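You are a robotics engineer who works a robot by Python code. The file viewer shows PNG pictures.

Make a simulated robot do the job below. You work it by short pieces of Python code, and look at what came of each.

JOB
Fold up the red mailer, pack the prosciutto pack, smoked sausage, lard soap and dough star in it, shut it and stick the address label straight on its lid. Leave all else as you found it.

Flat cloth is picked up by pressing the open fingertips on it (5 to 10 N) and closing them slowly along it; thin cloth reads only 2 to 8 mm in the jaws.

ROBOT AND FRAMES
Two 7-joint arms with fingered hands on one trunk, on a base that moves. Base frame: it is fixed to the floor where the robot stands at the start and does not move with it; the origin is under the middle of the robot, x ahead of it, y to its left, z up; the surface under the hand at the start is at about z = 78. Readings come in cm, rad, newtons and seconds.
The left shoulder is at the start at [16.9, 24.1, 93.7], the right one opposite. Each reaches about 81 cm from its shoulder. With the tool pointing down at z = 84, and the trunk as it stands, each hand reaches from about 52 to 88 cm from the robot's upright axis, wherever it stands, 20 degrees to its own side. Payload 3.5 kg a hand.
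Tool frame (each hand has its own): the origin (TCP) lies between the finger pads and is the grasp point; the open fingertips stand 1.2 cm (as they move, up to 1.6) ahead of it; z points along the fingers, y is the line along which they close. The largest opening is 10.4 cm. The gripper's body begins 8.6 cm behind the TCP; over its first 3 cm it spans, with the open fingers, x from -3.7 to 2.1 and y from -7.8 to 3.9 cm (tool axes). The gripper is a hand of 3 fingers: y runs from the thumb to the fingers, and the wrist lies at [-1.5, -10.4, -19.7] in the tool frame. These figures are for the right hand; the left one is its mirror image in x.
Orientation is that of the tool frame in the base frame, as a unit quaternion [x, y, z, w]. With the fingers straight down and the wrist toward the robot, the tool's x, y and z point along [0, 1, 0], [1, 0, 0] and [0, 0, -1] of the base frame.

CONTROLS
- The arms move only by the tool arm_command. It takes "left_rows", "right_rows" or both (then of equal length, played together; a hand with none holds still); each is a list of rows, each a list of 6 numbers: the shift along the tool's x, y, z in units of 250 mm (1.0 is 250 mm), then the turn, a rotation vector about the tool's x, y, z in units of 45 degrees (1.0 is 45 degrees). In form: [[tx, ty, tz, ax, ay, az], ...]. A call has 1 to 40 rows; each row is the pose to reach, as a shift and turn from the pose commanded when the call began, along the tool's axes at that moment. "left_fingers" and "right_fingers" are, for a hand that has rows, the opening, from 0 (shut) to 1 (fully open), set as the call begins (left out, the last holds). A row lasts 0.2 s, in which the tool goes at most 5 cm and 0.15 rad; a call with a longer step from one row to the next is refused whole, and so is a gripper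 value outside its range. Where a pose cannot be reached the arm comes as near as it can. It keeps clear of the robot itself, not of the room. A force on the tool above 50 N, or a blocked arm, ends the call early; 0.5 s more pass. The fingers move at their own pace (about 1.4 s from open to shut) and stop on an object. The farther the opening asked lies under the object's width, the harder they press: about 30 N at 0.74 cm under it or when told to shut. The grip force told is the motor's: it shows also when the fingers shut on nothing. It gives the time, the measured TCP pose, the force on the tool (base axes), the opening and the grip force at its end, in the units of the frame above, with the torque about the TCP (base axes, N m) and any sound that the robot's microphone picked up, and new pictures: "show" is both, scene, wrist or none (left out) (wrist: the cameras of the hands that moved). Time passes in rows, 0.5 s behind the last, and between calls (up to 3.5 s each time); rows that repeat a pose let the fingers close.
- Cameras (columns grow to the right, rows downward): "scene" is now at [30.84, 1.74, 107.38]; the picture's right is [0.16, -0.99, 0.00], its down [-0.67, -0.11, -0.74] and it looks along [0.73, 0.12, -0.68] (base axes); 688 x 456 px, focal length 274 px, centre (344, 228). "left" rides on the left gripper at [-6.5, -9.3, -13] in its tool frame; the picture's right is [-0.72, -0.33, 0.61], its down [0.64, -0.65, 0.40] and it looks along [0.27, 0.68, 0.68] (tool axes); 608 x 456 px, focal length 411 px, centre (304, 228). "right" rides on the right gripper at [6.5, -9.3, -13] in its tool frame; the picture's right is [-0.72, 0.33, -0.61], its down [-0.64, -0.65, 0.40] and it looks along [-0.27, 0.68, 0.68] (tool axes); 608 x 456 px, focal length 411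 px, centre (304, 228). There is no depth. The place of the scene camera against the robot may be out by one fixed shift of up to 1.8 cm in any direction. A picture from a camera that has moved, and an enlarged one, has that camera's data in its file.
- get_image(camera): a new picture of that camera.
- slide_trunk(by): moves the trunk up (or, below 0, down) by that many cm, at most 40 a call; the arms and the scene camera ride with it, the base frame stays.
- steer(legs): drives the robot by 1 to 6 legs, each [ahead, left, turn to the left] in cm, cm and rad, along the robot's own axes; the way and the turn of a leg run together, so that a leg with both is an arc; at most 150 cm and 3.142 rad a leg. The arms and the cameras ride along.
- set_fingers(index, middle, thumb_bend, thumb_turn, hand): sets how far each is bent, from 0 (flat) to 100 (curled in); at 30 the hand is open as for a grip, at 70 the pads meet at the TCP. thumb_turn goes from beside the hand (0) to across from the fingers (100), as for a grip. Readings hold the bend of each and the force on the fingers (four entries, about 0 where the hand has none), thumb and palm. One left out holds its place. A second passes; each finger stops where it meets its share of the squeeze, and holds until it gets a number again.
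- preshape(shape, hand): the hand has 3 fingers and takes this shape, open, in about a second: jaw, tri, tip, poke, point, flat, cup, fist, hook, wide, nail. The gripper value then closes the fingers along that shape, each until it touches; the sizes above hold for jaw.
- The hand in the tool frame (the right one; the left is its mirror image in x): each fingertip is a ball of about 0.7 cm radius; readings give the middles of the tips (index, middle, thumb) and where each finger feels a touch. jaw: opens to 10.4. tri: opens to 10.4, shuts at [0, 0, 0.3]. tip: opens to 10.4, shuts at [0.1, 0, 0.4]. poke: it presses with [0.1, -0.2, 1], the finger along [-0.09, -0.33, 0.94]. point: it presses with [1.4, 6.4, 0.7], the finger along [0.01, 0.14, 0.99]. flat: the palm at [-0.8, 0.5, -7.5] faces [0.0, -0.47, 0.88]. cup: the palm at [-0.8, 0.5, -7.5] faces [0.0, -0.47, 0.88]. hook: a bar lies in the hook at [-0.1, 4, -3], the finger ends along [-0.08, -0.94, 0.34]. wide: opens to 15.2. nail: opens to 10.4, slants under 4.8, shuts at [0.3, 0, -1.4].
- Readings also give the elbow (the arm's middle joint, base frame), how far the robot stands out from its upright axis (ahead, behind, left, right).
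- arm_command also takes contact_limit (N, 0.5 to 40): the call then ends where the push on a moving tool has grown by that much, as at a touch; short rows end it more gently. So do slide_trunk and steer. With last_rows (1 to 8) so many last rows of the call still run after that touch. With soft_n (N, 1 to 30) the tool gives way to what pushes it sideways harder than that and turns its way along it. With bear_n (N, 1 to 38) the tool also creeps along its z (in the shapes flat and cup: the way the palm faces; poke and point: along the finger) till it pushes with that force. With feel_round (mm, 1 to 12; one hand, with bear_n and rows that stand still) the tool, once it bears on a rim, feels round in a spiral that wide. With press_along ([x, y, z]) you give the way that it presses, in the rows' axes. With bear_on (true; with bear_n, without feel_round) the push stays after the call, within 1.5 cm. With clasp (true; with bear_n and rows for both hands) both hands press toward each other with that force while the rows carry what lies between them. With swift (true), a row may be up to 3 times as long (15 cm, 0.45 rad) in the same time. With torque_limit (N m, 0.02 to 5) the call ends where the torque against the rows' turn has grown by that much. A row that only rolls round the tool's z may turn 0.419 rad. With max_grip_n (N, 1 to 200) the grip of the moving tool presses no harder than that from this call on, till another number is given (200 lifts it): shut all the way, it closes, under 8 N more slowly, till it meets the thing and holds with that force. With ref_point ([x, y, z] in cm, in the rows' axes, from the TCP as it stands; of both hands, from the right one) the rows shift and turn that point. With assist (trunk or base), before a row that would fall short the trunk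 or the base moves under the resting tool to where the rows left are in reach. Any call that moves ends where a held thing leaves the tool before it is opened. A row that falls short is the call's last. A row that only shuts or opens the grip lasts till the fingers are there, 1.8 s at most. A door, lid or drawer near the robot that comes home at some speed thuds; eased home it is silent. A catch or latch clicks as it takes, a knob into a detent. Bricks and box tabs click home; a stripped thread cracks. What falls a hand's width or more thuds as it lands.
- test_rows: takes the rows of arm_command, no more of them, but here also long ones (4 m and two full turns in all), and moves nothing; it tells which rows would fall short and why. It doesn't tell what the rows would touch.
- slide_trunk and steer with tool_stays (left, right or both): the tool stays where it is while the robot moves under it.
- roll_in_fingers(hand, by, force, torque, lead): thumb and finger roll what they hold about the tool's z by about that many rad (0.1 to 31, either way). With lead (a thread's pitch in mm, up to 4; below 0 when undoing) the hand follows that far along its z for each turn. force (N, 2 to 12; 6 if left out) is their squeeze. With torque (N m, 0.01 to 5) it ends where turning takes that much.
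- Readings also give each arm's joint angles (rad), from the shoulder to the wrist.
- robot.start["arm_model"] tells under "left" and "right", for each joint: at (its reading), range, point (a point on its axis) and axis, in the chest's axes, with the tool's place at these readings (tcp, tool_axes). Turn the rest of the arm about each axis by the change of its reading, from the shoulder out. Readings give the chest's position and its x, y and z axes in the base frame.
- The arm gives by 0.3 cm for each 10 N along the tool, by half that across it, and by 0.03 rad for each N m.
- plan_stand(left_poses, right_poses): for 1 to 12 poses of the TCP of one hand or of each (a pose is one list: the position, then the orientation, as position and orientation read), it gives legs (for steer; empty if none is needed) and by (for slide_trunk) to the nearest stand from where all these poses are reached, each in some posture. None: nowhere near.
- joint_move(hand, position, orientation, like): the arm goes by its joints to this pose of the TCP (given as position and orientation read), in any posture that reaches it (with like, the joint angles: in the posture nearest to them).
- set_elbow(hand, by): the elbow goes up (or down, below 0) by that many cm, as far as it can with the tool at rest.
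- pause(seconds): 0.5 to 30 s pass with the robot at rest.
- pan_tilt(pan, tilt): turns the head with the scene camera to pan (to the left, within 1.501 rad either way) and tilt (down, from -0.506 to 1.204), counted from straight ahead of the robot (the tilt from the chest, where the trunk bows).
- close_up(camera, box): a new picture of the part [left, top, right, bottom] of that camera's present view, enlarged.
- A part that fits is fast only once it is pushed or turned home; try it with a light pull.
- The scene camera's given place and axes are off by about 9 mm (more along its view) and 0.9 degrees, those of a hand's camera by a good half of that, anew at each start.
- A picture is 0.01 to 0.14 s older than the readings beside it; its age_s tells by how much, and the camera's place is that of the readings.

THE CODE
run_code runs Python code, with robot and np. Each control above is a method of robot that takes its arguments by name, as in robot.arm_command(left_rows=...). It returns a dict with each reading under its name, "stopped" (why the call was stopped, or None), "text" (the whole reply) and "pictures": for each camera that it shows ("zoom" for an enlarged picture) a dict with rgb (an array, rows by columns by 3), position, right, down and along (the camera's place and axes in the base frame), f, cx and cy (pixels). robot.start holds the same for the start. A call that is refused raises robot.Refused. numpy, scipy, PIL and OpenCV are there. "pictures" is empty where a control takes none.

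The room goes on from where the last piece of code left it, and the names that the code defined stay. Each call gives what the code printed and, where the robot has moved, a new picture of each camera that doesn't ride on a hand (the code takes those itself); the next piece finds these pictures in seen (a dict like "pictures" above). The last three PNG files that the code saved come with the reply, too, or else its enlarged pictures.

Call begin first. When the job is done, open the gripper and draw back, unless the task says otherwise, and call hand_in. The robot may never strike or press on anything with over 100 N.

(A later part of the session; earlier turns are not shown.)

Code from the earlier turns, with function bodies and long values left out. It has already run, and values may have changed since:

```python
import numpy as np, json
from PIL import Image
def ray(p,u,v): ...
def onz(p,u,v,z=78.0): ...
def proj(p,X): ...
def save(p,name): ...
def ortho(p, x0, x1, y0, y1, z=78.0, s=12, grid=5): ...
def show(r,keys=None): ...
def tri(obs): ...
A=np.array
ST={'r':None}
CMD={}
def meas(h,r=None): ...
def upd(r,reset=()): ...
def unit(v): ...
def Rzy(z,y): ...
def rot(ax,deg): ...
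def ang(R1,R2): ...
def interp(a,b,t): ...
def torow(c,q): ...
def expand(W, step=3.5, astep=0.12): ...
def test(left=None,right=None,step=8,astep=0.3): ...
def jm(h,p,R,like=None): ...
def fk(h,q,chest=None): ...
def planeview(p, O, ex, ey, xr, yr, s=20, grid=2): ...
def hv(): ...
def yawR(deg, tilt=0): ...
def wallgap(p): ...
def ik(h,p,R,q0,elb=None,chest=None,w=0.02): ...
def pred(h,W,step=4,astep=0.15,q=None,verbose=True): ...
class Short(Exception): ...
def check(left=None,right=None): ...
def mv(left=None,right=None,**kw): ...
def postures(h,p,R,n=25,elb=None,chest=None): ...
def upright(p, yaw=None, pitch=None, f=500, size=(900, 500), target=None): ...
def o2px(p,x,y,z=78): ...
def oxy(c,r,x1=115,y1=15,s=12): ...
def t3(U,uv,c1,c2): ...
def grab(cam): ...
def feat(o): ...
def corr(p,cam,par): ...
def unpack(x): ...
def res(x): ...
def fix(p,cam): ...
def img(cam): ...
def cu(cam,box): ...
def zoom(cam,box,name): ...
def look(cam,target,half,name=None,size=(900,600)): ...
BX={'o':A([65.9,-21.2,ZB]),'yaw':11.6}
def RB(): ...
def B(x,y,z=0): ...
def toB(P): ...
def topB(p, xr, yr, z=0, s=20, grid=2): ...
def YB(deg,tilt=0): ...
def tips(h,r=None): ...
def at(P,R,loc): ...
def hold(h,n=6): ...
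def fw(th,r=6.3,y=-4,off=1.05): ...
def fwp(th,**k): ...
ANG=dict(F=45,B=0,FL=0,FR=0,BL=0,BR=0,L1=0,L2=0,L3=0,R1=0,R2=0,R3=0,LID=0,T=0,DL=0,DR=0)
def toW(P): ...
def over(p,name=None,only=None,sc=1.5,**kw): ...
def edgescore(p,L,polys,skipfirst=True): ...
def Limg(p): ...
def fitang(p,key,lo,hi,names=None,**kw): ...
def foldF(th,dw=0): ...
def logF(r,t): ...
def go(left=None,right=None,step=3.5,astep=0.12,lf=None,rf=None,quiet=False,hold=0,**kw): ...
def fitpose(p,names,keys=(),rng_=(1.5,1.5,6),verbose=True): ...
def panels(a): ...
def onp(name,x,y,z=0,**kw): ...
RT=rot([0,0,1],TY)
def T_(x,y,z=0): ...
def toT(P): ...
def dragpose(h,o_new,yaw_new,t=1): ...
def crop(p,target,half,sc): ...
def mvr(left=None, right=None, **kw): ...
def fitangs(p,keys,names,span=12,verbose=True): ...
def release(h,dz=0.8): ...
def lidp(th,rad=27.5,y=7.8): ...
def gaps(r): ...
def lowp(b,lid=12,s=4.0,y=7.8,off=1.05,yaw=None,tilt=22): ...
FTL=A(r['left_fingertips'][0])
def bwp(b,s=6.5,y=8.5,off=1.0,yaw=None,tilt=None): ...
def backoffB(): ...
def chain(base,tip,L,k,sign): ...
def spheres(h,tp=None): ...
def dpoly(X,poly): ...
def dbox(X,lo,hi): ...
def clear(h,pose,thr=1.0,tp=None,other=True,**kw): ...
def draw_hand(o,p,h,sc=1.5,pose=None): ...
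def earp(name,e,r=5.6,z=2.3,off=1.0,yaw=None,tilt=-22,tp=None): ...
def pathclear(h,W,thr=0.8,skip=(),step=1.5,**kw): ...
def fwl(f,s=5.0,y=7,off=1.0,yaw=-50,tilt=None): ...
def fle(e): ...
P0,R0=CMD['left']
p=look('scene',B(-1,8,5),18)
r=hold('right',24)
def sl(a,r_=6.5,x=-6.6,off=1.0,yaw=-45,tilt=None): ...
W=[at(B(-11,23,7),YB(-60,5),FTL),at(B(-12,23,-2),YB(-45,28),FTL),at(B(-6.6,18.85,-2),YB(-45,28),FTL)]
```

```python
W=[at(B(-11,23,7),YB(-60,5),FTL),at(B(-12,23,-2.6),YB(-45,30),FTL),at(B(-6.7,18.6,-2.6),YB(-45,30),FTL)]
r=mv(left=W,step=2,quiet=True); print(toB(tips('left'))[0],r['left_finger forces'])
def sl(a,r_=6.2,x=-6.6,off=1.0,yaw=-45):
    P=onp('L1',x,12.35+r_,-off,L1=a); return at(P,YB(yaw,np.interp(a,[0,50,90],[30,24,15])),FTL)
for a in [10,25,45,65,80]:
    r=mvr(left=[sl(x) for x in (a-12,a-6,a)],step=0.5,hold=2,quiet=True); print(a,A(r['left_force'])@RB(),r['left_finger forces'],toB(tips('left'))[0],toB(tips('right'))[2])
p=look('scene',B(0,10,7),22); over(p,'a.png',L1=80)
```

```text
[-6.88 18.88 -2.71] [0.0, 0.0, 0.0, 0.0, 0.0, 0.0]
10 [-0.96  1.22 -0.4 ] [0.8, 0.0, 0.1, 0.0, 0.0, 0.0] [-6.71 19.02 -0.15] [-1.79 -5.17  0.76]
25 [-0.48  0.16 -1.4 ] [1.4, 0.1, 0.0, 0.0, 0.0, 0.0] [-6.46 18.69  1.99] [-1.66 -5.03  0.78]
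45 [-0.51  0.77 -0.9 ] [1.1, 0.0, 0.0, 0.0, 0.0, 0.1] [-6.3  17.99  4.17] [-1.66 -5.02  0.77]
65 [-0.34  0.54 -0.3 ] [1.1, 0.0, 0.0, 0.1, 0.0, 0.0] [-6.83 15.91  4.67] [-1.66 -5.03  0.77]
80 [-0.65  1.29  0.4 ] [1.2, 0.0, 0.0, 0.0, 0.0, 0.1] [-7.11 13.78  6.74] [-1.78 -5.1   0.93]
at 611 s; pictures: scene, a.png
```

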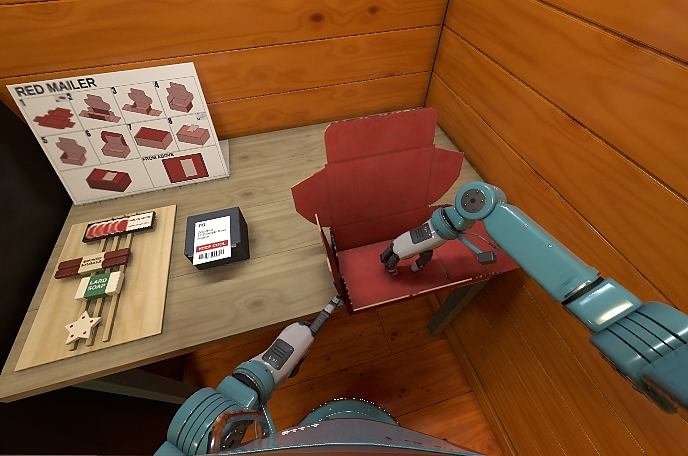

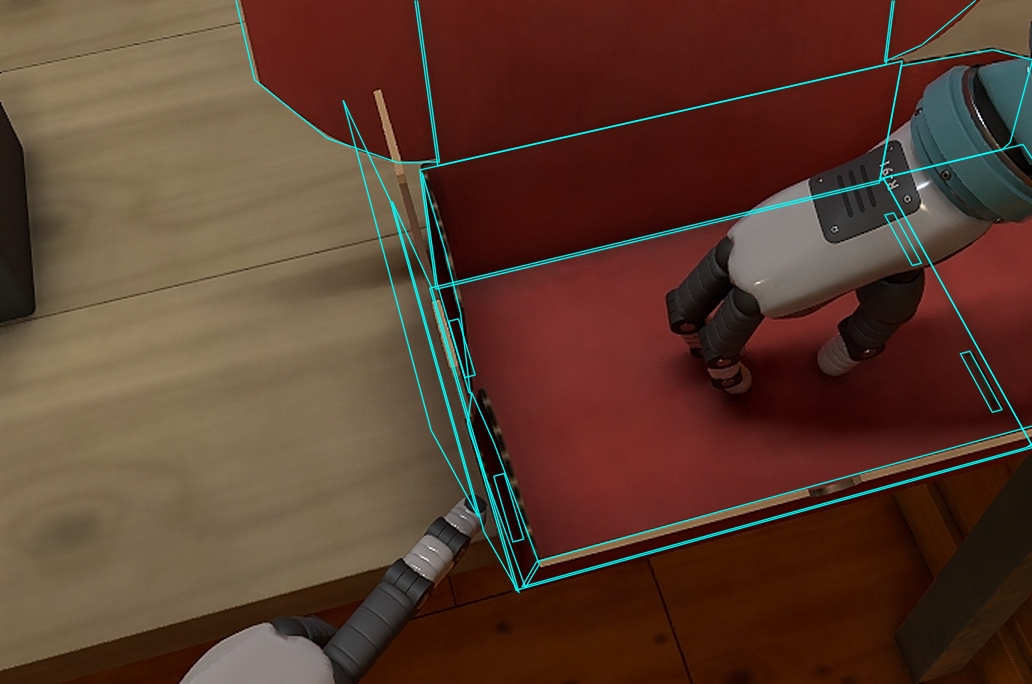

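```python
r=mvr(left=[sl(85),sl(91)],step=0.3,hold=3,quiet=True); print(A(r['left_force'])@RB(),r['left_finger forces'],toB(tips('left'))[0])
robot.pause(seconds=3)
P0,R0=CMD['left']
r=mvr(left=[(P0+RB()@[0,5,-1],R0),(P0+RB()@[-3,9,1],R0)],step=0.8,quiet=True)
p=look('scene',B(0,10,7),24); ANG.update(L1=66); fitangs(p,['L1'],['L1','L3'],span=14); over(p,'a.png')
r=mv(left=[at(B(-9,25,16),YB(-70,25),FTL)],quiet=True)
r=upd(robot.preshape(shape='jaw',hand='left')); r=upd(robot.pause(seconds=0.8)); print(r['left_fingertips'])
JF=A([0.25,5.9,0.35]); JT=A([0,-5.9,0.2])
def rollp(phi,l1=90,r_=5.8,x=0,off=0.95,tilt=None,loc=None,yaw=-90):
    a2=min(phi,90)*0.6+max(phi-90,0)*0.4; P=onp('L3',x,21.15+r_,-off,L1=l1,L2=a2,L3=phi-a2)
    tl=np.interp(phi,[0,45,90,135],[42,38,25,5]) if tilt is None else tilt
    return at(P,YB(yaw,tl),JF if loc is None else loc),dict(L1=l1,L2=a2,L3=phi-a2)
for l1,phi in [(60,0),(75,0),(90,0),(90,20),(90,45),(90,70),(90,90),(88,110),(88,130)]:
    w,a=rollp(phi,l1); print(l1,phi,toB(w[0]+w[1]@JF),toB(w[0]+w[1]@JT),clear('left',w,**a))
```

```text
[-0.61 -0.03 -1.  ] [1.0, 0.1, 0.0, 0.1, 0.0, 0.0] [-6.08 13.33  7.29]
{'L1': 62.2} score 0.31
[[-0.66, 5.82, 0.29], [1.11, 5.96, 0.43], [-0.03, -5.92, 0.12]]
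60 0 [ 0.   20.34 12.09] [-0.25 29.21  4.31] {'L3': 'middle2 -0.2'}
75 0 [ 0.   16.9  13.75] [-0.25 25.77  5.96] {'L3': 'middle3 -0.1'}
90 0 [-0.   13.15 14.45] [-0.25 22.02  6.67] {'L3': 'middle3 -0.1'}
90 20 [ 0.   10.98 14.36] [-0.25 20.09  6.85] {'L3': 'middle3 -0.1'}
90 45 [ 0.    8.52 13.25] [-0.25 17.91  6.1 ] {'L3': 'middle3 -0.1'}
90 70 [ 0.    6.74 11.22] [-0.25 16.95  5.31] {'L3': 'middle3 -0.0'}
90 90 [0.   6.02 9.18] [-0.25 16.78  4.33] {'L3': 'middle3 -0.0'}
88 110 [0.   6.31 7.29] [-0.25 17.69  4.16] {'L3': 'middle3 -0.0'}
88 130 [-0.    6.97  5.3 ] [-0.25 18.69  3.96] {'L3': 'index3 0.0'}
at 623 s; pictures: scene, a.png
```

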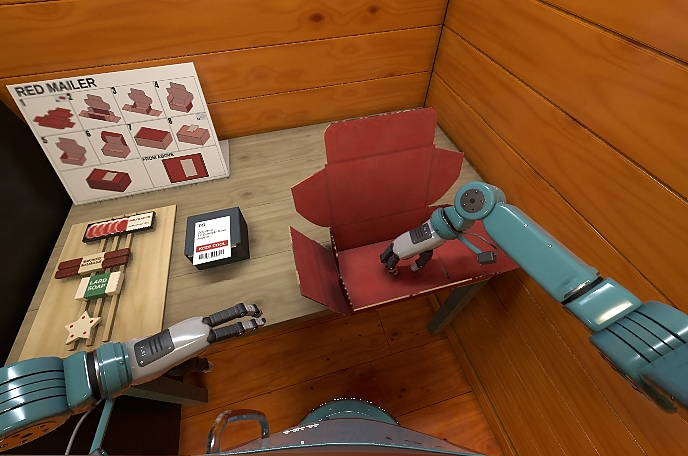

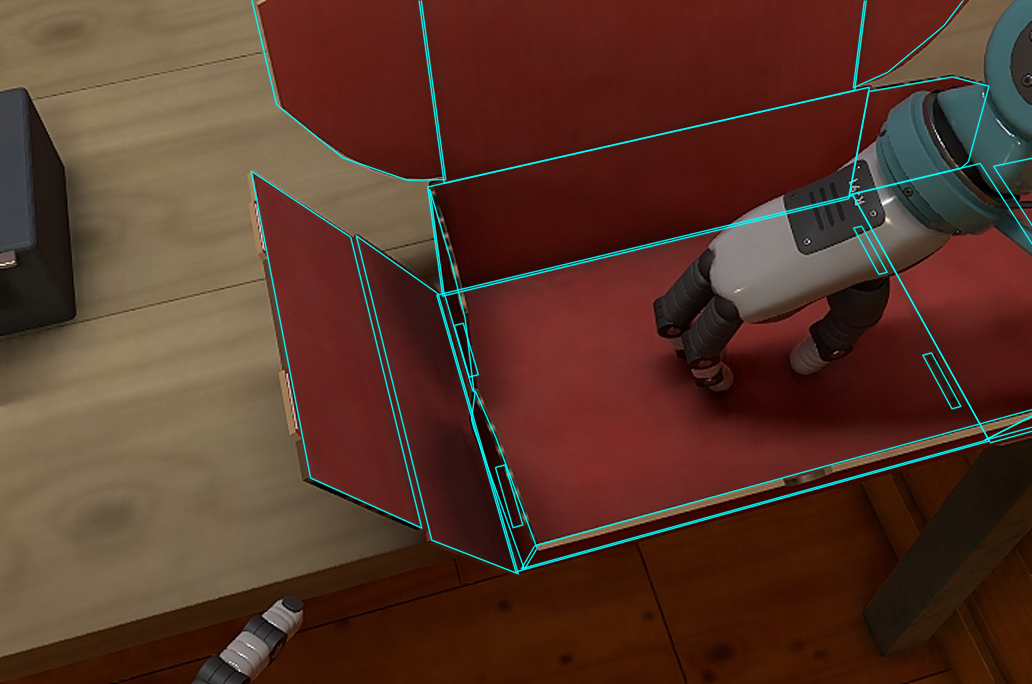

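```python
W=[at(B(-3,25,13),YB(-85,42),JF),rollp(0,55)[0]]
allw=W+[rollp(0,a)[0] for a in (62,70,80,90)]+[rollp(f)[0] for f in range(15,131,15)]
print(pathclear('left',W)); pred('left',allw); print(check(left=allw))
r=mv(left=W,step=2,quiet=True)
r=mvr(left=[rollp(0,a)[0] for a in (62,70,80,90)],step=0.7,hold=2,quiet=True); print(A(r['left_force'])@RB(),r['left_finger forces'])
for f in [20,40,60]:
    r=mvr(left=[rollp(x)[0] for x in (f-10,f)],step=0.5,hold=2,quiet=True); print(f,A(r['left_force'])@RB(),r['left_finger forces'],toB(tips('left'))[0],toB(tips('right'))[2])
p=look('scene',B(0,10,9),20); over(p,'a.png',**rollp(60)[1])
pl=img('left'); over(pl,'b.png',**rollp(60)[1])
```

```text
{}
left err 0.00 0.000 wall 61.7 q [ 1.57  0.47 -2.29  1.76 -0.24 -0.1   1.61] elb [ 54.56  27.59 119.71] wrist [ 56.99   7.19 100.71]
(True, 'every row is in reach\nleft fingertips at the last pose, as now bent (base frame): [[57.2, -12.7, 84.5], [58.9, -12.7, 84.4], [56.4, -1.3, 82.3]]')
[-0.13  0.62  0.  ] [0.0, 0.5, 0.0, 0.1, 0.0, 0.0]
20 [0.6  0.83 0.2 ] [0.0, 1.2, 0.0, 0.0, 0.2, 0.1] [-0.92 11.41 14.26] [-1.67 -5.07  0.86]
40 [-0.7   0.89  0.8 ] [0.0, 1.6, 0.1, 0.0, 0.1, 0.1] [-0.92  9.35 13.51] [-1.74 -5.    1.05]
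60 [-1.45  0.47  1.9 ] [0.1, 2.1, 0.0, 0.1, 0.0, 0.0] [-0.96  7.82 12.2 ] [-1.74 -5.    1.01]
at 634 s; pictures: scene, a.png, b.png
```

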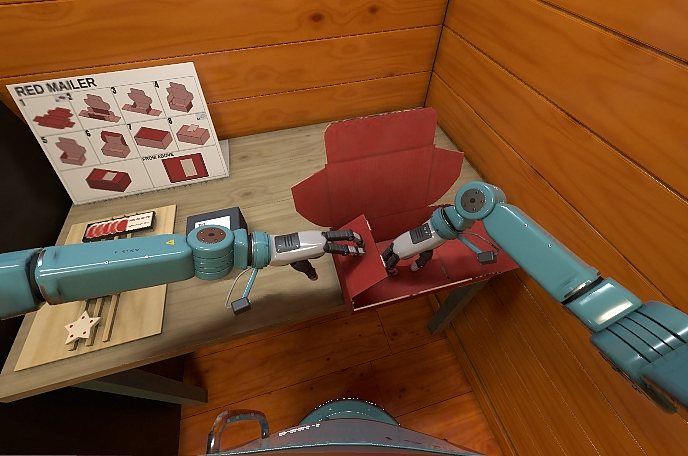

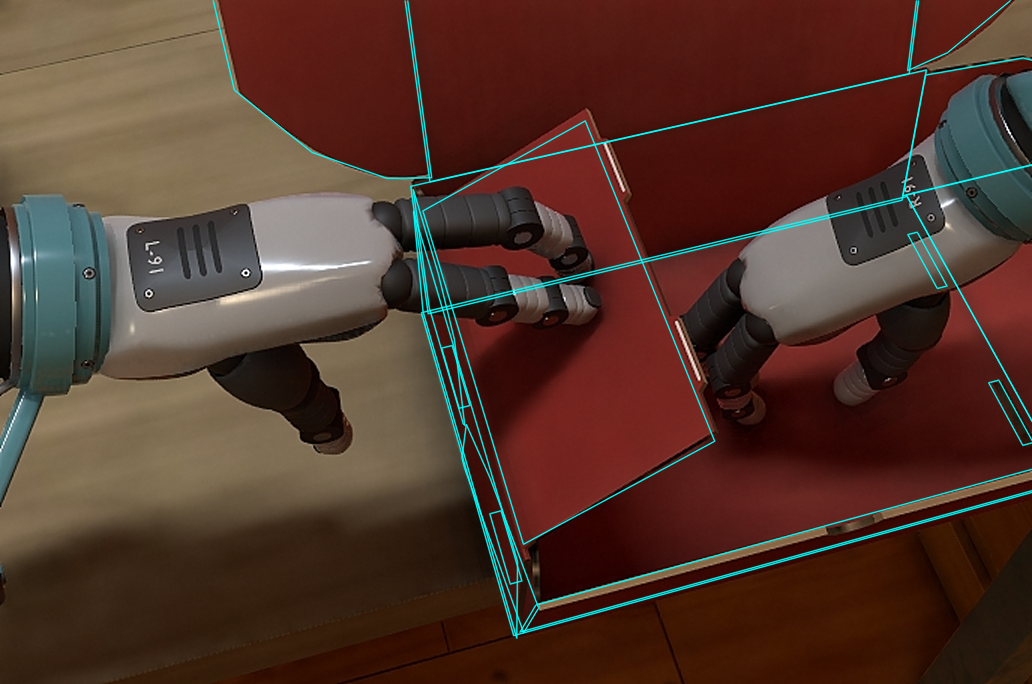

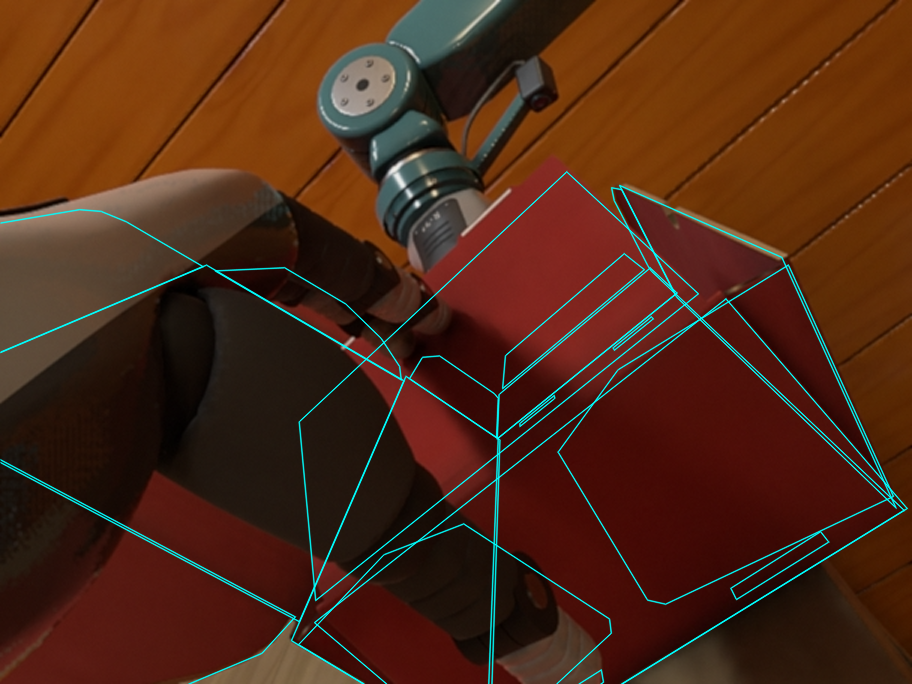

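```python
def pinchp(phi,s=1,r_=5.5,x=0,zt=None,yt=13.35):
    a2=min(phi*0.6,90); n='L' if s>0 else 'R'; a={n+'1':90,n+'2':a2,n+'3':phi-a2}
    Pf=toB(onp(n+'3',x,s*(21.15+r_),-0.95,**a)); zt=np.interp(phi,[90,150,180],[4.3,3.4,3.0]) if zt is None else zt
    Pt=A([x,s*yt,zt]); d=np.linalg.norm(Pf-Pt); tl=np.degrees(np.arctan2(Pf[2]-Pt[2],s*(Pt[1]-Pf[1])))
    R=YB(-90*s,tl); return (toW((Pf+Pt)/2)-R@A([0.15*s,0,0.33]),R),float(np.clip((d-1.45)/10.4,0,1)),a
r=mvr(left=[rollp(x,tilt=35)[0] for x in (70,80)],step=0.5,hold=1,quiet=True); print(r['left_finger forces'])
for phi in [84,90,100,110,120,130]:
    w,o,a=pinchp(phi); 
    if phi==84: o=0.88; w=(w[0]-w[1][:,1]*0.6,w[1])
    r=mvr(left=[w],lf=o,step=0.5,hold=2,quiet=True); T=toB(tips('left')); print(phi,round(o,2),A(r['left_force'])@RB(),r['left_finger forces'],T[1],T[2])
p=look('scene',B(0,10,6),18); over(p,'a.png',**a)
pl=img('left'); save(pl,'b.png'); pr=img('right'); over(pr,'c.png',**a)
```

```text
[0.1, 2.4, 0.0, 0.0, 0.0, 0.0]
84 0.88 [0.18 0.68 1.3 ] [0.1, 1.7, 0.0, 0.1, 0.0, 0.0] [ 0.86  6.32 10.09] [-0.19 14.81  3.33]
90 0.68 [-0.03  0.61  1.  ] [0.2, 1.3, 0.0, 0.1, 0.0, 0.1] [0.92 6.74 9.31] [-0.07 13.75  4.52]
100 0.65 [0.03 1.1  3.8 ] [0.9, 3.0, 0.0, 0.0, 0.0, 0.0] [0.88 6.33 8.62] [-0.16 13.5   4.52]
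110 0.6 [-0.52  0.67  4.  ] [1.0, 2.8, 0.0, 0.0, 0.1, 0.1] [0.9  6.37 7.48] [-0.2  13.47  4.3 ]
120 0.55 [-0.27 -0.57  6.4 ] [2.9, 3.7, 0.1, 0.0, 0.0, 0.1] [0.98 6.69 6.73] [-0.03 13.53  4.43]
OFF (kept) left 0.86 cm 0.031 rad
130 0.49 [-0.71 -0.92 14.2 ] [5.4, 7.8, 0.0, 0.1, 0.3, 0.0] [0.88 6.67 6.32] [-0.28 13.11  4.56]
at 644 s; pictures: scene, a.png, b.png, c.png
```

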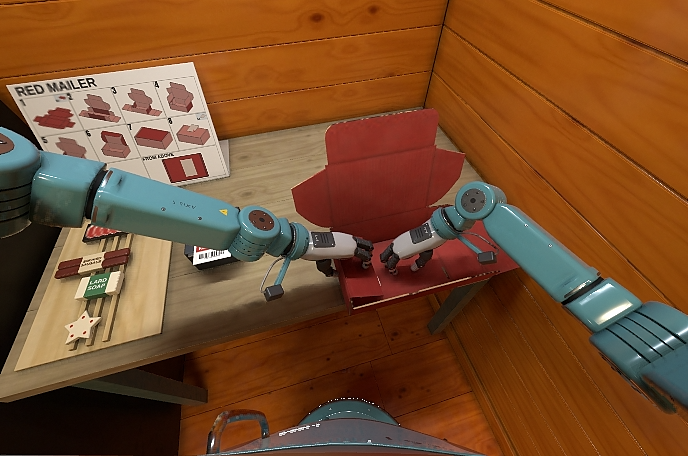

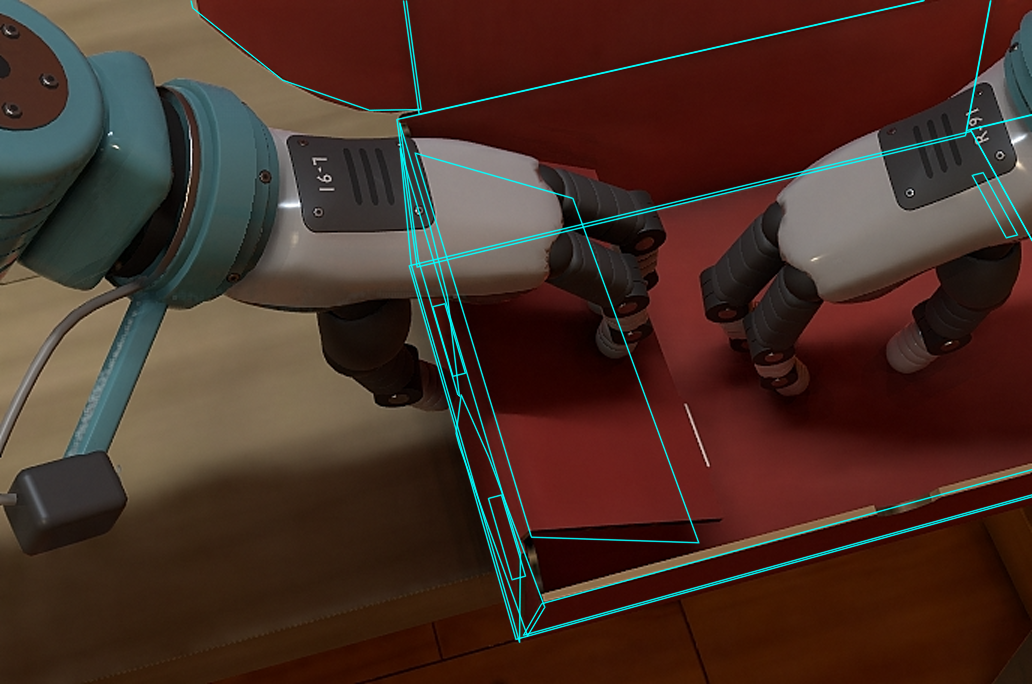

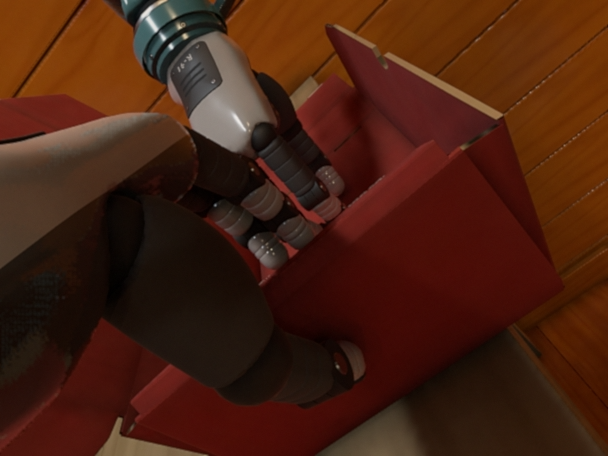

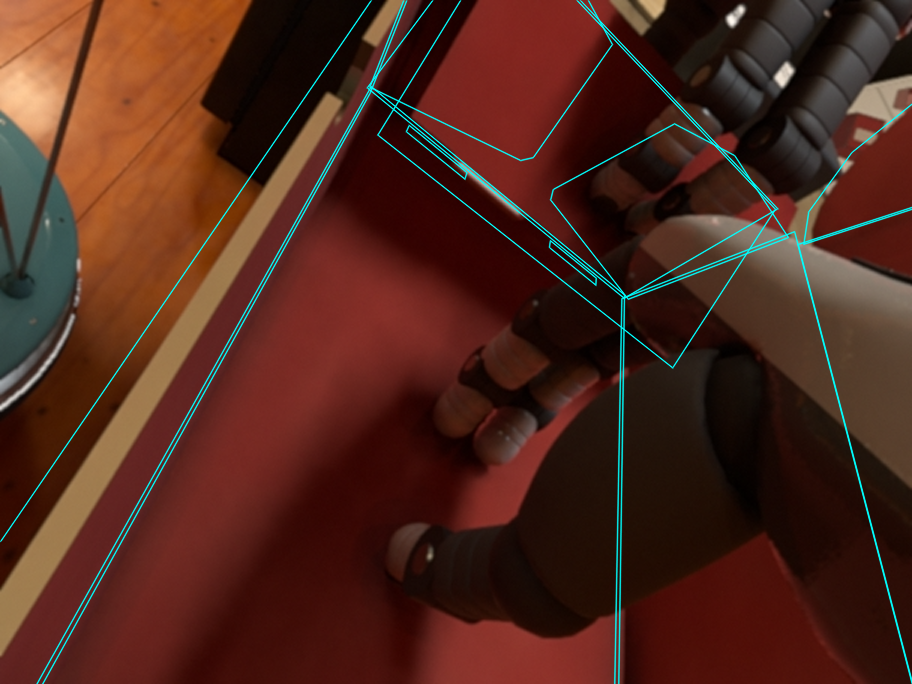

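```python
print(ST['r']['right_force'],ST['r']['right_finger forces'])
Z1=look('left',B(-7.5,12.3,8),3.5,'a.png'); Z2=look('scene',B(-7,11,7),5,'b.png'); Z3=look('left',B(8,12.3,8),4,'c.png')
w,o,a=pinchp(116)
r=mvr(left=[w],lf=o,step=0.5,hold=2,quiet=True); print(A(r['left_force'])@RB(),r['left_finger forces'])
```

```text
[1.5, 0.8, 23.8] [10.2, 0.0, 0.0, 0.0, 13.1, 0.1]
[-0.07 -1.4   1.5 ] [0.6, 0.5, 0.0, 0.0, 0.0, 0.0]
at 646 s; pictures: scene, a.png, b.png, c.png
```

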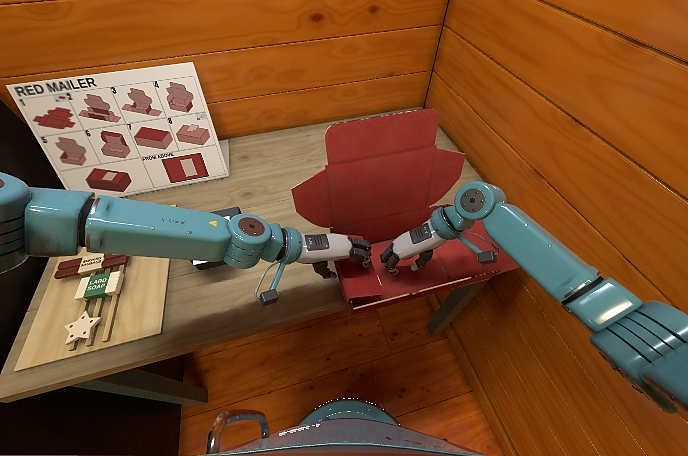

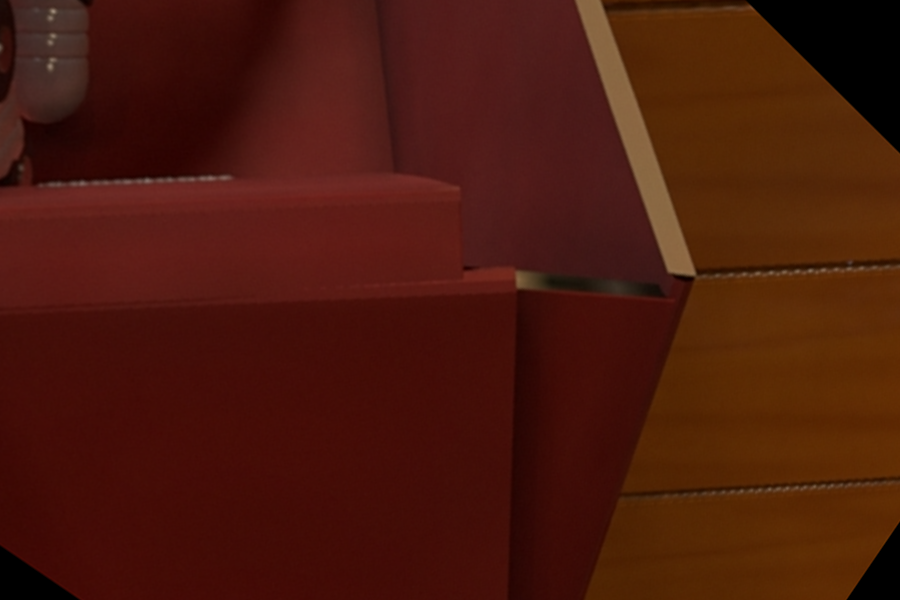

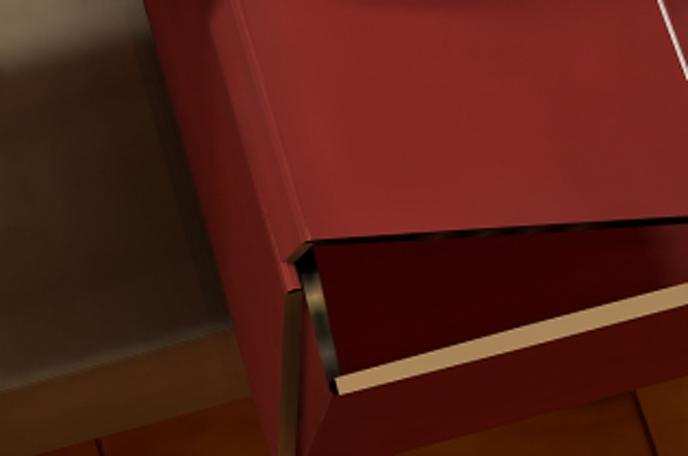

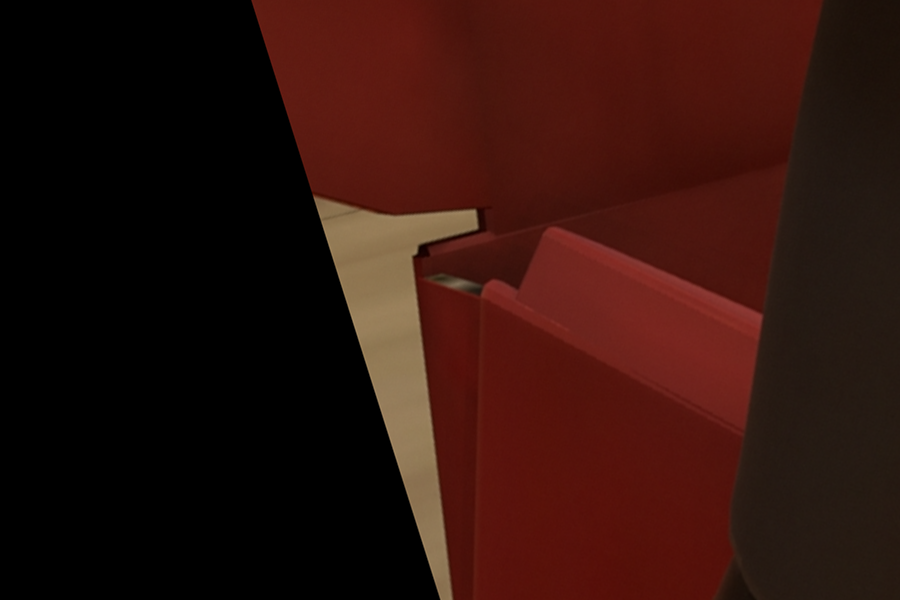

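```python
W=[pinchp(105)[0],pinchp(92)[0]]
r=mvr(left=W,lf=0.7,step=0.5,quiet=True)
P0,R0=CMD['left']
r=mvr(left=[(P0+RB()@[0,1.5,1.5],R0)],lf=1.0,step=0.5,hold=2,quiet=True)
r=mvr(left=[(P0+RB()@[0,4,4],R0),(P0+RB()@[-2,10,7],R0)],step=0.8,quiet=True); print(r['left_finger forces'])
W=[(B(-16,22,14),YB(-45,35)),(B(-17,16,10),YB(-15,38))]
print(pathclear('left',W,L1=65,L2=20,L3=60),check(left=W)); pred('left',W)
p=look('scene',B(0,10,7),18,'a.png')
```

```text
[0.0, 0.0, 0.1, 0.1, 0.0, 0.0]
{} (False, 'left hand would fall short: row 3, 4, 5, 6, 7 (row 3: joint 4 at its end (1 is at the shoulder); short by 0.7 cm and 0.035 rad; no clear posture reaches the last pose from here; it does with the base -7.1 cm ahead and 7.1 to the left and the trunk moved by 15.0; with assist the robot looks for a place from which the rows are in reach)\nleft fingertips at the last pose, as now bent (base frame): [[44.7, -6.4, 91.8], [45.0, -4.7, 91.7], [35.6, -4.5, 84.6]]')
left err 0.66 0.029 wall 61.0 q [-1.09 -0.39 -0.56  2.07  0.2   0.34 -0.86] elb [ -0.65  10.95 111.93] wrist [20.14 -0.89 97.41]
at 656 s; pictures: scene, a.png
```

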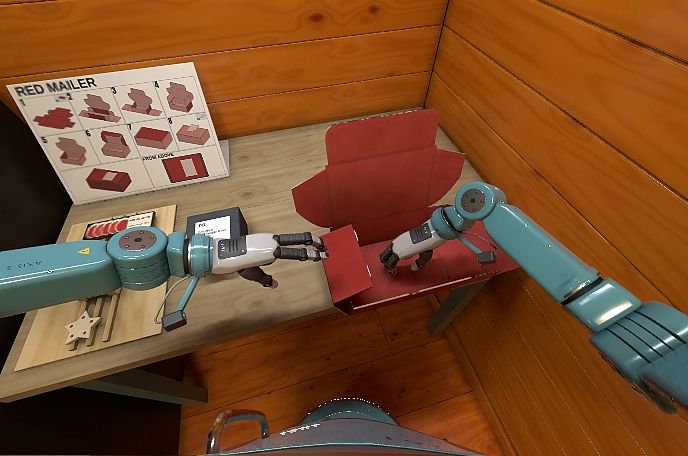

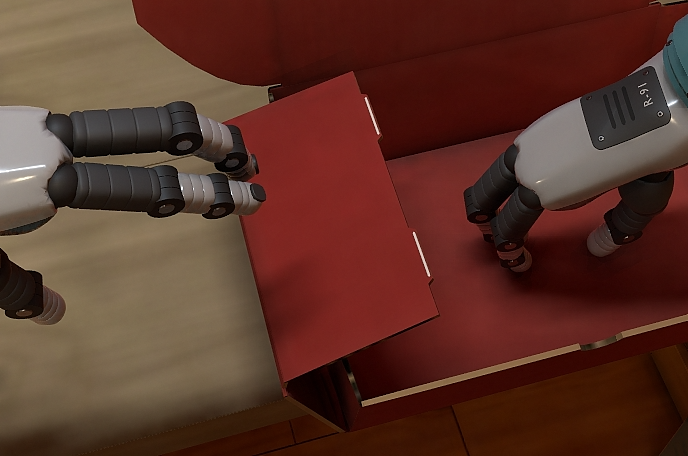

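```python
r=mv(left=(CMD['left'][0]+RB()@[0,5,2],None),quiet=True)
p=look('scene',B(-6,13,7),9)
Image.fromarray(planeview(p,B(-7.7,0,0),-RB()[:,1],[0,0,-1],(-19,-6),(-14,0),s=60,grid=1)).save('a.png')
ANG.update(L1=65,L2=15,L3=75)
p=look('scene',B(0,11,8),16); fitangs(p,['L1','L3'],['L1','L3'],span=12); over(p,'b.png')
```

```text
{'L1': 68.1, 'L3': 76.6} score 0.31
at 660 s; pictures: scene, a.png, b.png
```

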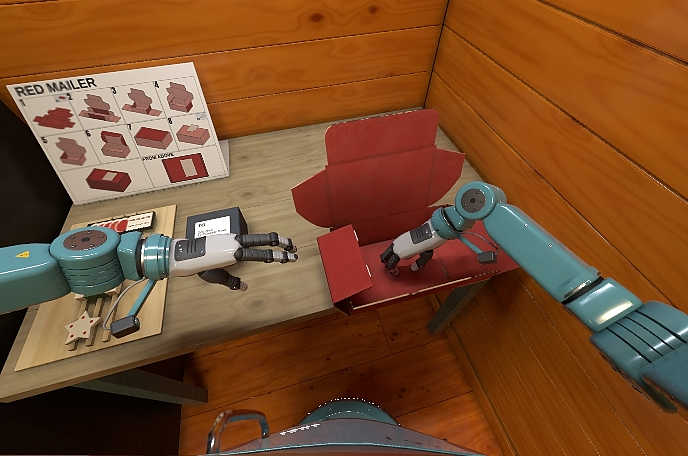

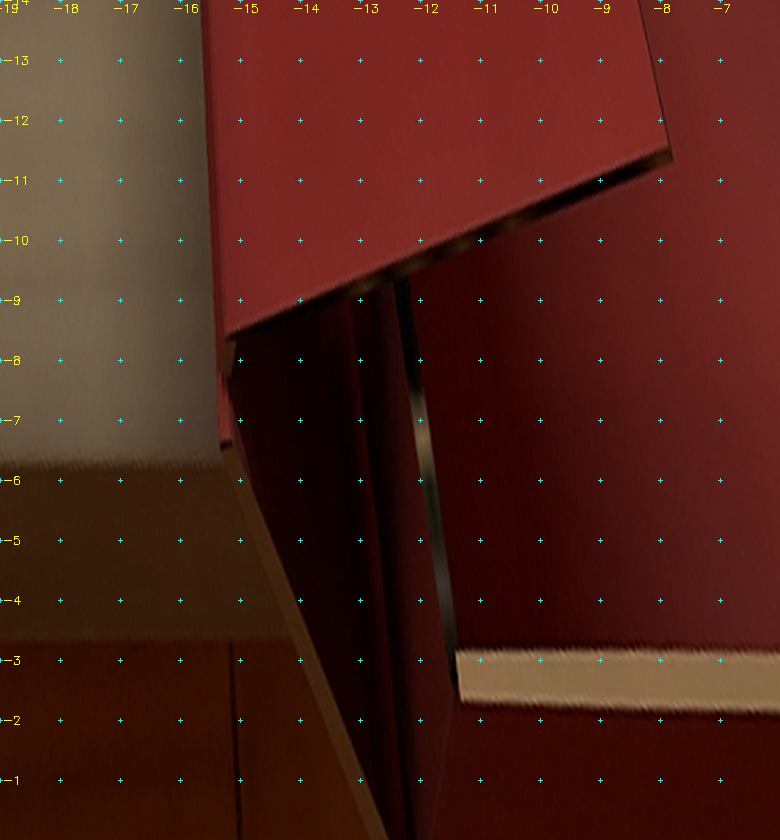

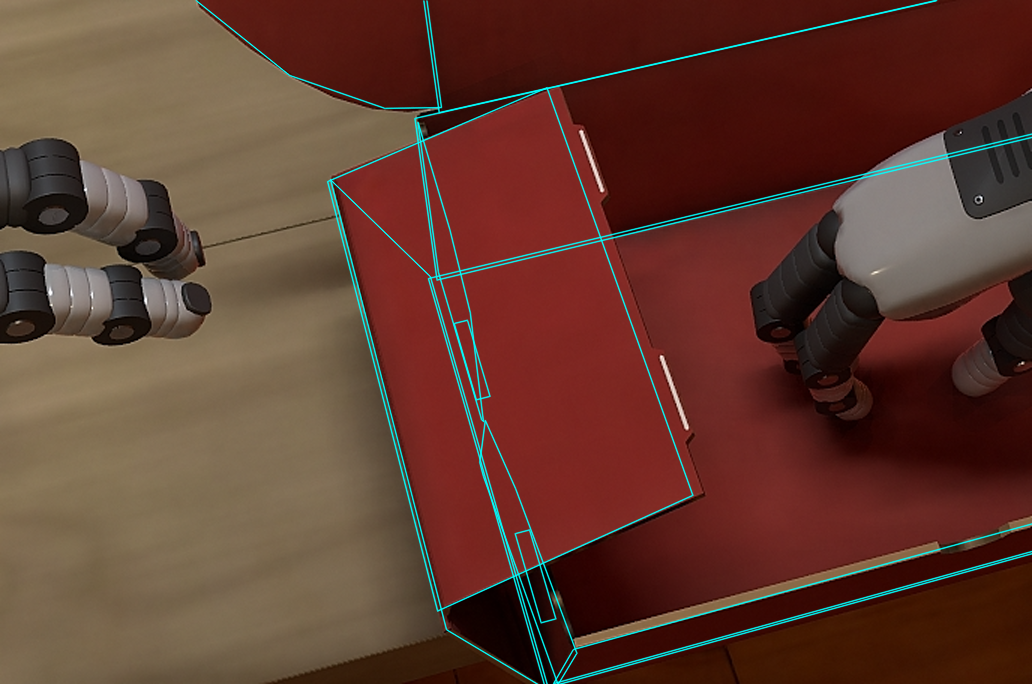

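```python
ANG.update(L1=68,L2=32,L3=60,F=78)
r=mv(left=(B(-4,36,20),YB(-75,15)),quiet=True)
r=release('right',1.0)
W=[(B(-1.5,-3,12),YB(70,0)),(B(-9.5,-4,13),YB(0,12))]
print(pathclear('right',W)); pred('right',W)
r=mv(right=W,rf=0.4,quiet=True)
Pw=onp('F',-7.9-5.2,-4,-0.15)
r=mv(right=(Pw,YB(0,12)),step=1,quiet=True); print(toB(tips('right')),r['right_finger forces'])
r=go(right=CMD['right'],rf=0,max_grip_n=15,hold=6); print(toB(tips('right')))
p=look('scene',B(0,0,8),30); over(p,'a.png')
```

```text
resync right 1.01 0.009
{}
right err 0.03 0.000 wall 17.6 q [-0.09  0.51 -0.4   2.5   0.07 -1.29  0.43] elb [ 13.84 -40.78  97.47] wrist [ 35.89 -27.46 108.4 ]
[[ -6.28  -3.41   5.09]
 [ -6.3   -5.1    5.13]
 [-11.84  -4.03   4.06]] [0.0, 0.0, 0.0, 0.0, 0.0, 0.0]
L p=[50.65 16.35 98.  ] F=[-0.4  0.  -0.6] w=9.74 ff=[0.  0.1 0.1 0.1 0.  0. ] elb=[ 28.74  50.11 124.74]
R p=[ 50.3  -24.21  83.25] F=[ 0.  -0.4  0.4] w=0.0 ff=[10.5  4.8  0.   0.  15.1  0. ] elb=[ 10.31 -37.53  97.21]
right joints allow a turn about the tool's z of: [0.524, -5.061]
stops so far: 1
[[ -8.83  -3.21   4.61]
 [ -8.64  -4.97   4.61]
 [-10.01  -3.89   4.49]]
at 676 s; pictures: scene, a.png
```

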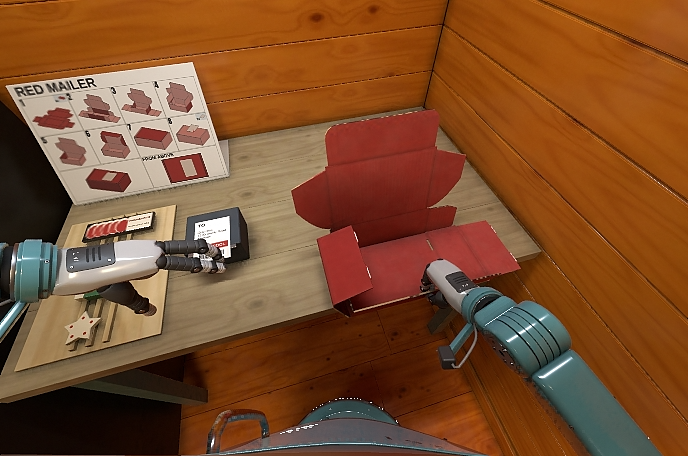

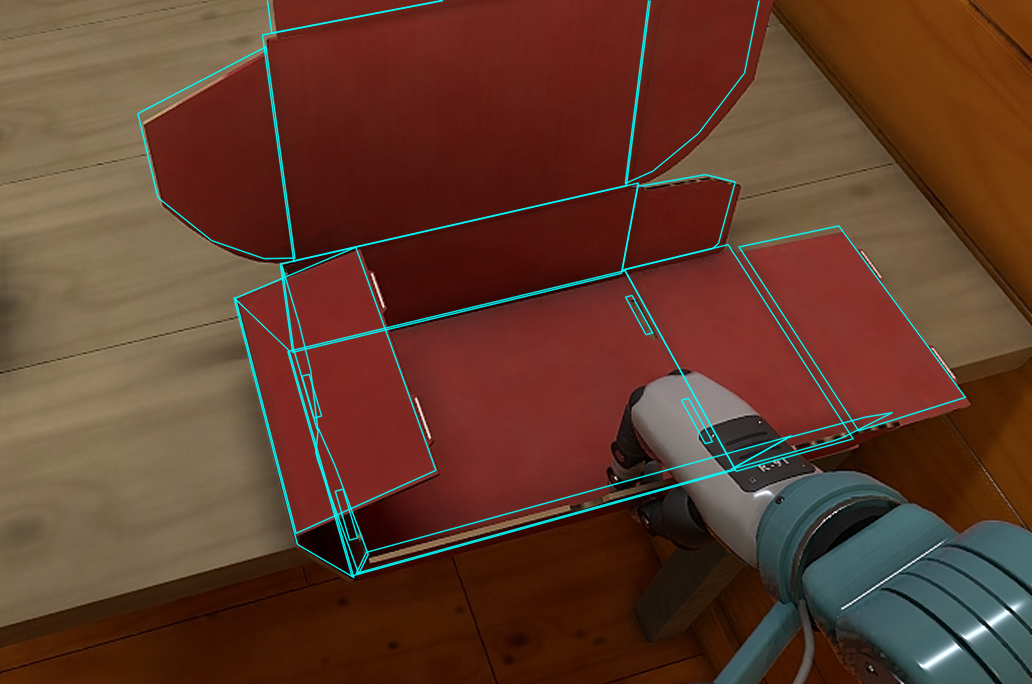

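```python
P0,R0=CMD['right']
r=mv(right=[(P0+RT@[0.4,11,0],rot([0,0,1],0.7)@R0)],step=0.5)
r=go(right=CMD['right'],rf=0.35,hold=4,quiet=True)
r=mv(right=(CMD['right'][0]+[-1,0,7],None),step=1.5,quiet=True)
BX['o']=BX['o']+RT@[0.2,11,0]
p=look('scene',B(0,0,6),34); fitpose(p,['R1','R3','slotR1','slotR2','L1'],rng_=(1.5,1.5,6)); print(toT(BX['o']))
fitangs(p,['B','LID'],['DL','DR','T','BR'],span=8); fitangs(p,['F'],['F','FR'],span=6); over(p,'a.png')
```

```text
L p=[50.66 16.36 98.03] F=[0.1 0.  0.2] w=9.74 ff=[0.1 0.  0.1 0.  0.  0. ] elb=[ 28.74  50.11 124.74]
R p=[ 49.62 -13.34  83.29] F=[ 0.2 -0.1  0.5] w=0.0 ff=[11.3  3.9  0.   0.1 15.2  0. ] elb=[ 12.71 -31.43  95.12]
right joints allow a turn about the tool's z of: [0.175, -5.411]
stops so far: 1
fit [58.07 -8.68 78.3 ] 3.3 {} score 0.35
[ 5.61 14.36  0.3 ]
{'B': 82.0, 'LID': -4.8} score 0.33
{'F': 74.5} score 0.32
at 687 s; pictures: scene, a.png
```

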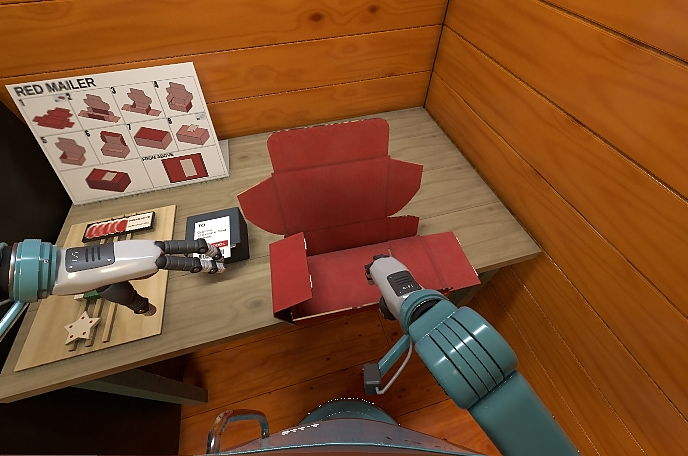

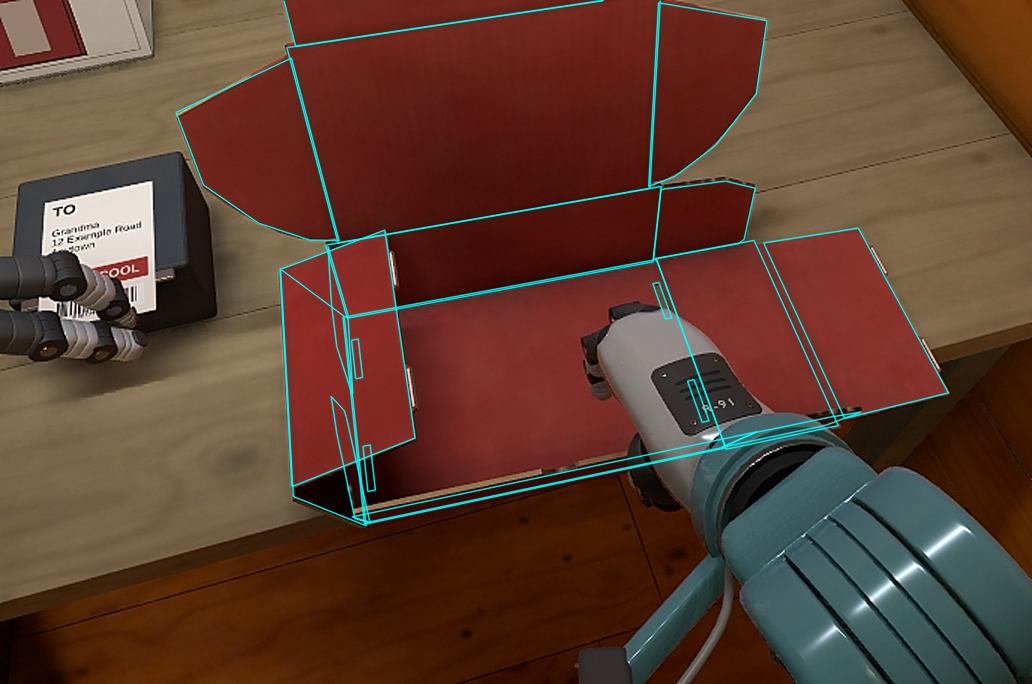

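```python
r=mv(right=(B(-5,-14,17),YB(40,5)),quiet=True)
r=robot.steer(legs=[[2,-1.5,0.2]]); upd(r,['left','right']); show(r); print(r['robot x, y, heading'],r['chest position'],gaps(r))
upd(robot.pan_tilt(pan=-0.15,tilt=0.95))
r=upd(robot.preshape(shape='poke',hand='right'))
r=upd(robot.set_fingers(index=0,hand='right')); r=upd(robot.set_fingers(index=0,hand='right')); FTR=A(r['right_fingertips'][0]); print(r['right_fingertips'])
r=go(left=CMD['left'],lf=0.15,hold=5,quiet=True)
W=[(B(-2,8,20),YB(-45,5)),(B(1,0,13),YB(-35,0)),(B(1,0,1.5),YB(-35,0))]
print(pathclear('left',W,1.0)); pred('left',W); print(check(left=W))
p=look('scene',B(0,0,6),34); fitpose(p,['R1','R3','slotR1','slotR2','L1'],rng_=(0.6,0.6,2)); over(p,'a.png')
```

```text
L p=[48.08 21.01 98.02] F=[-0.3  0.6  0.6] w=9.74 ff=[0.  0.  0.1 0.1 0.  0. ] elb=[ 20.05  49.98 124.91]
R p=[ 59.07 -16.79  95.17] F=[ 0.2 -0.6  0. ] w=3.46 ff=[0.  0.1 0.  0.  0.  0. ] elb=[ 35.29 -44.52 100.78]
stops so far: 1
[18.45, -4.36, 0.047] [21.98, -4.35, 124.43] (np.float64(17.4), np.float64(31.8))
[[0.61, 2.21, 0.86], [-0.9, -0.46, -4.65], [0.55, -0.33, -3.96]]
{'other': 'palm-index1 1.3', 'base': 'middle3 0.2', 'table': 'middle3 0.6'}
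left err 1.76 0.249 wall 59.0 q [ 0.25 -0.05 -0.57  1.64 -2.85  1.14  2.99] elb [30.02 17.03 94.93] wrist [54.02  3.04 98.31]
(False, 'left hand would fall short: row 2, 3, 4, 5, 6, 7, 8, 9, 10, 11 (row 2: joint 4 at its end (1 is at the shoulder); short by 4.3 cm and 0.052 rad; another posture of the arm reaches the last pose; with assist the robot looks for a place from which the rows are in reach)\nleft fingertips at the last pose, as now bent (base frame): [[60.0, -9.8, 79.6], [60.9, -8.4, 79.6], [57.8, -7.8, 79.7]]')
fit [58.08 -8.9  78.3 ] 3.37 {} score 0.38
at 701 s; pictures: scene, a.png
```

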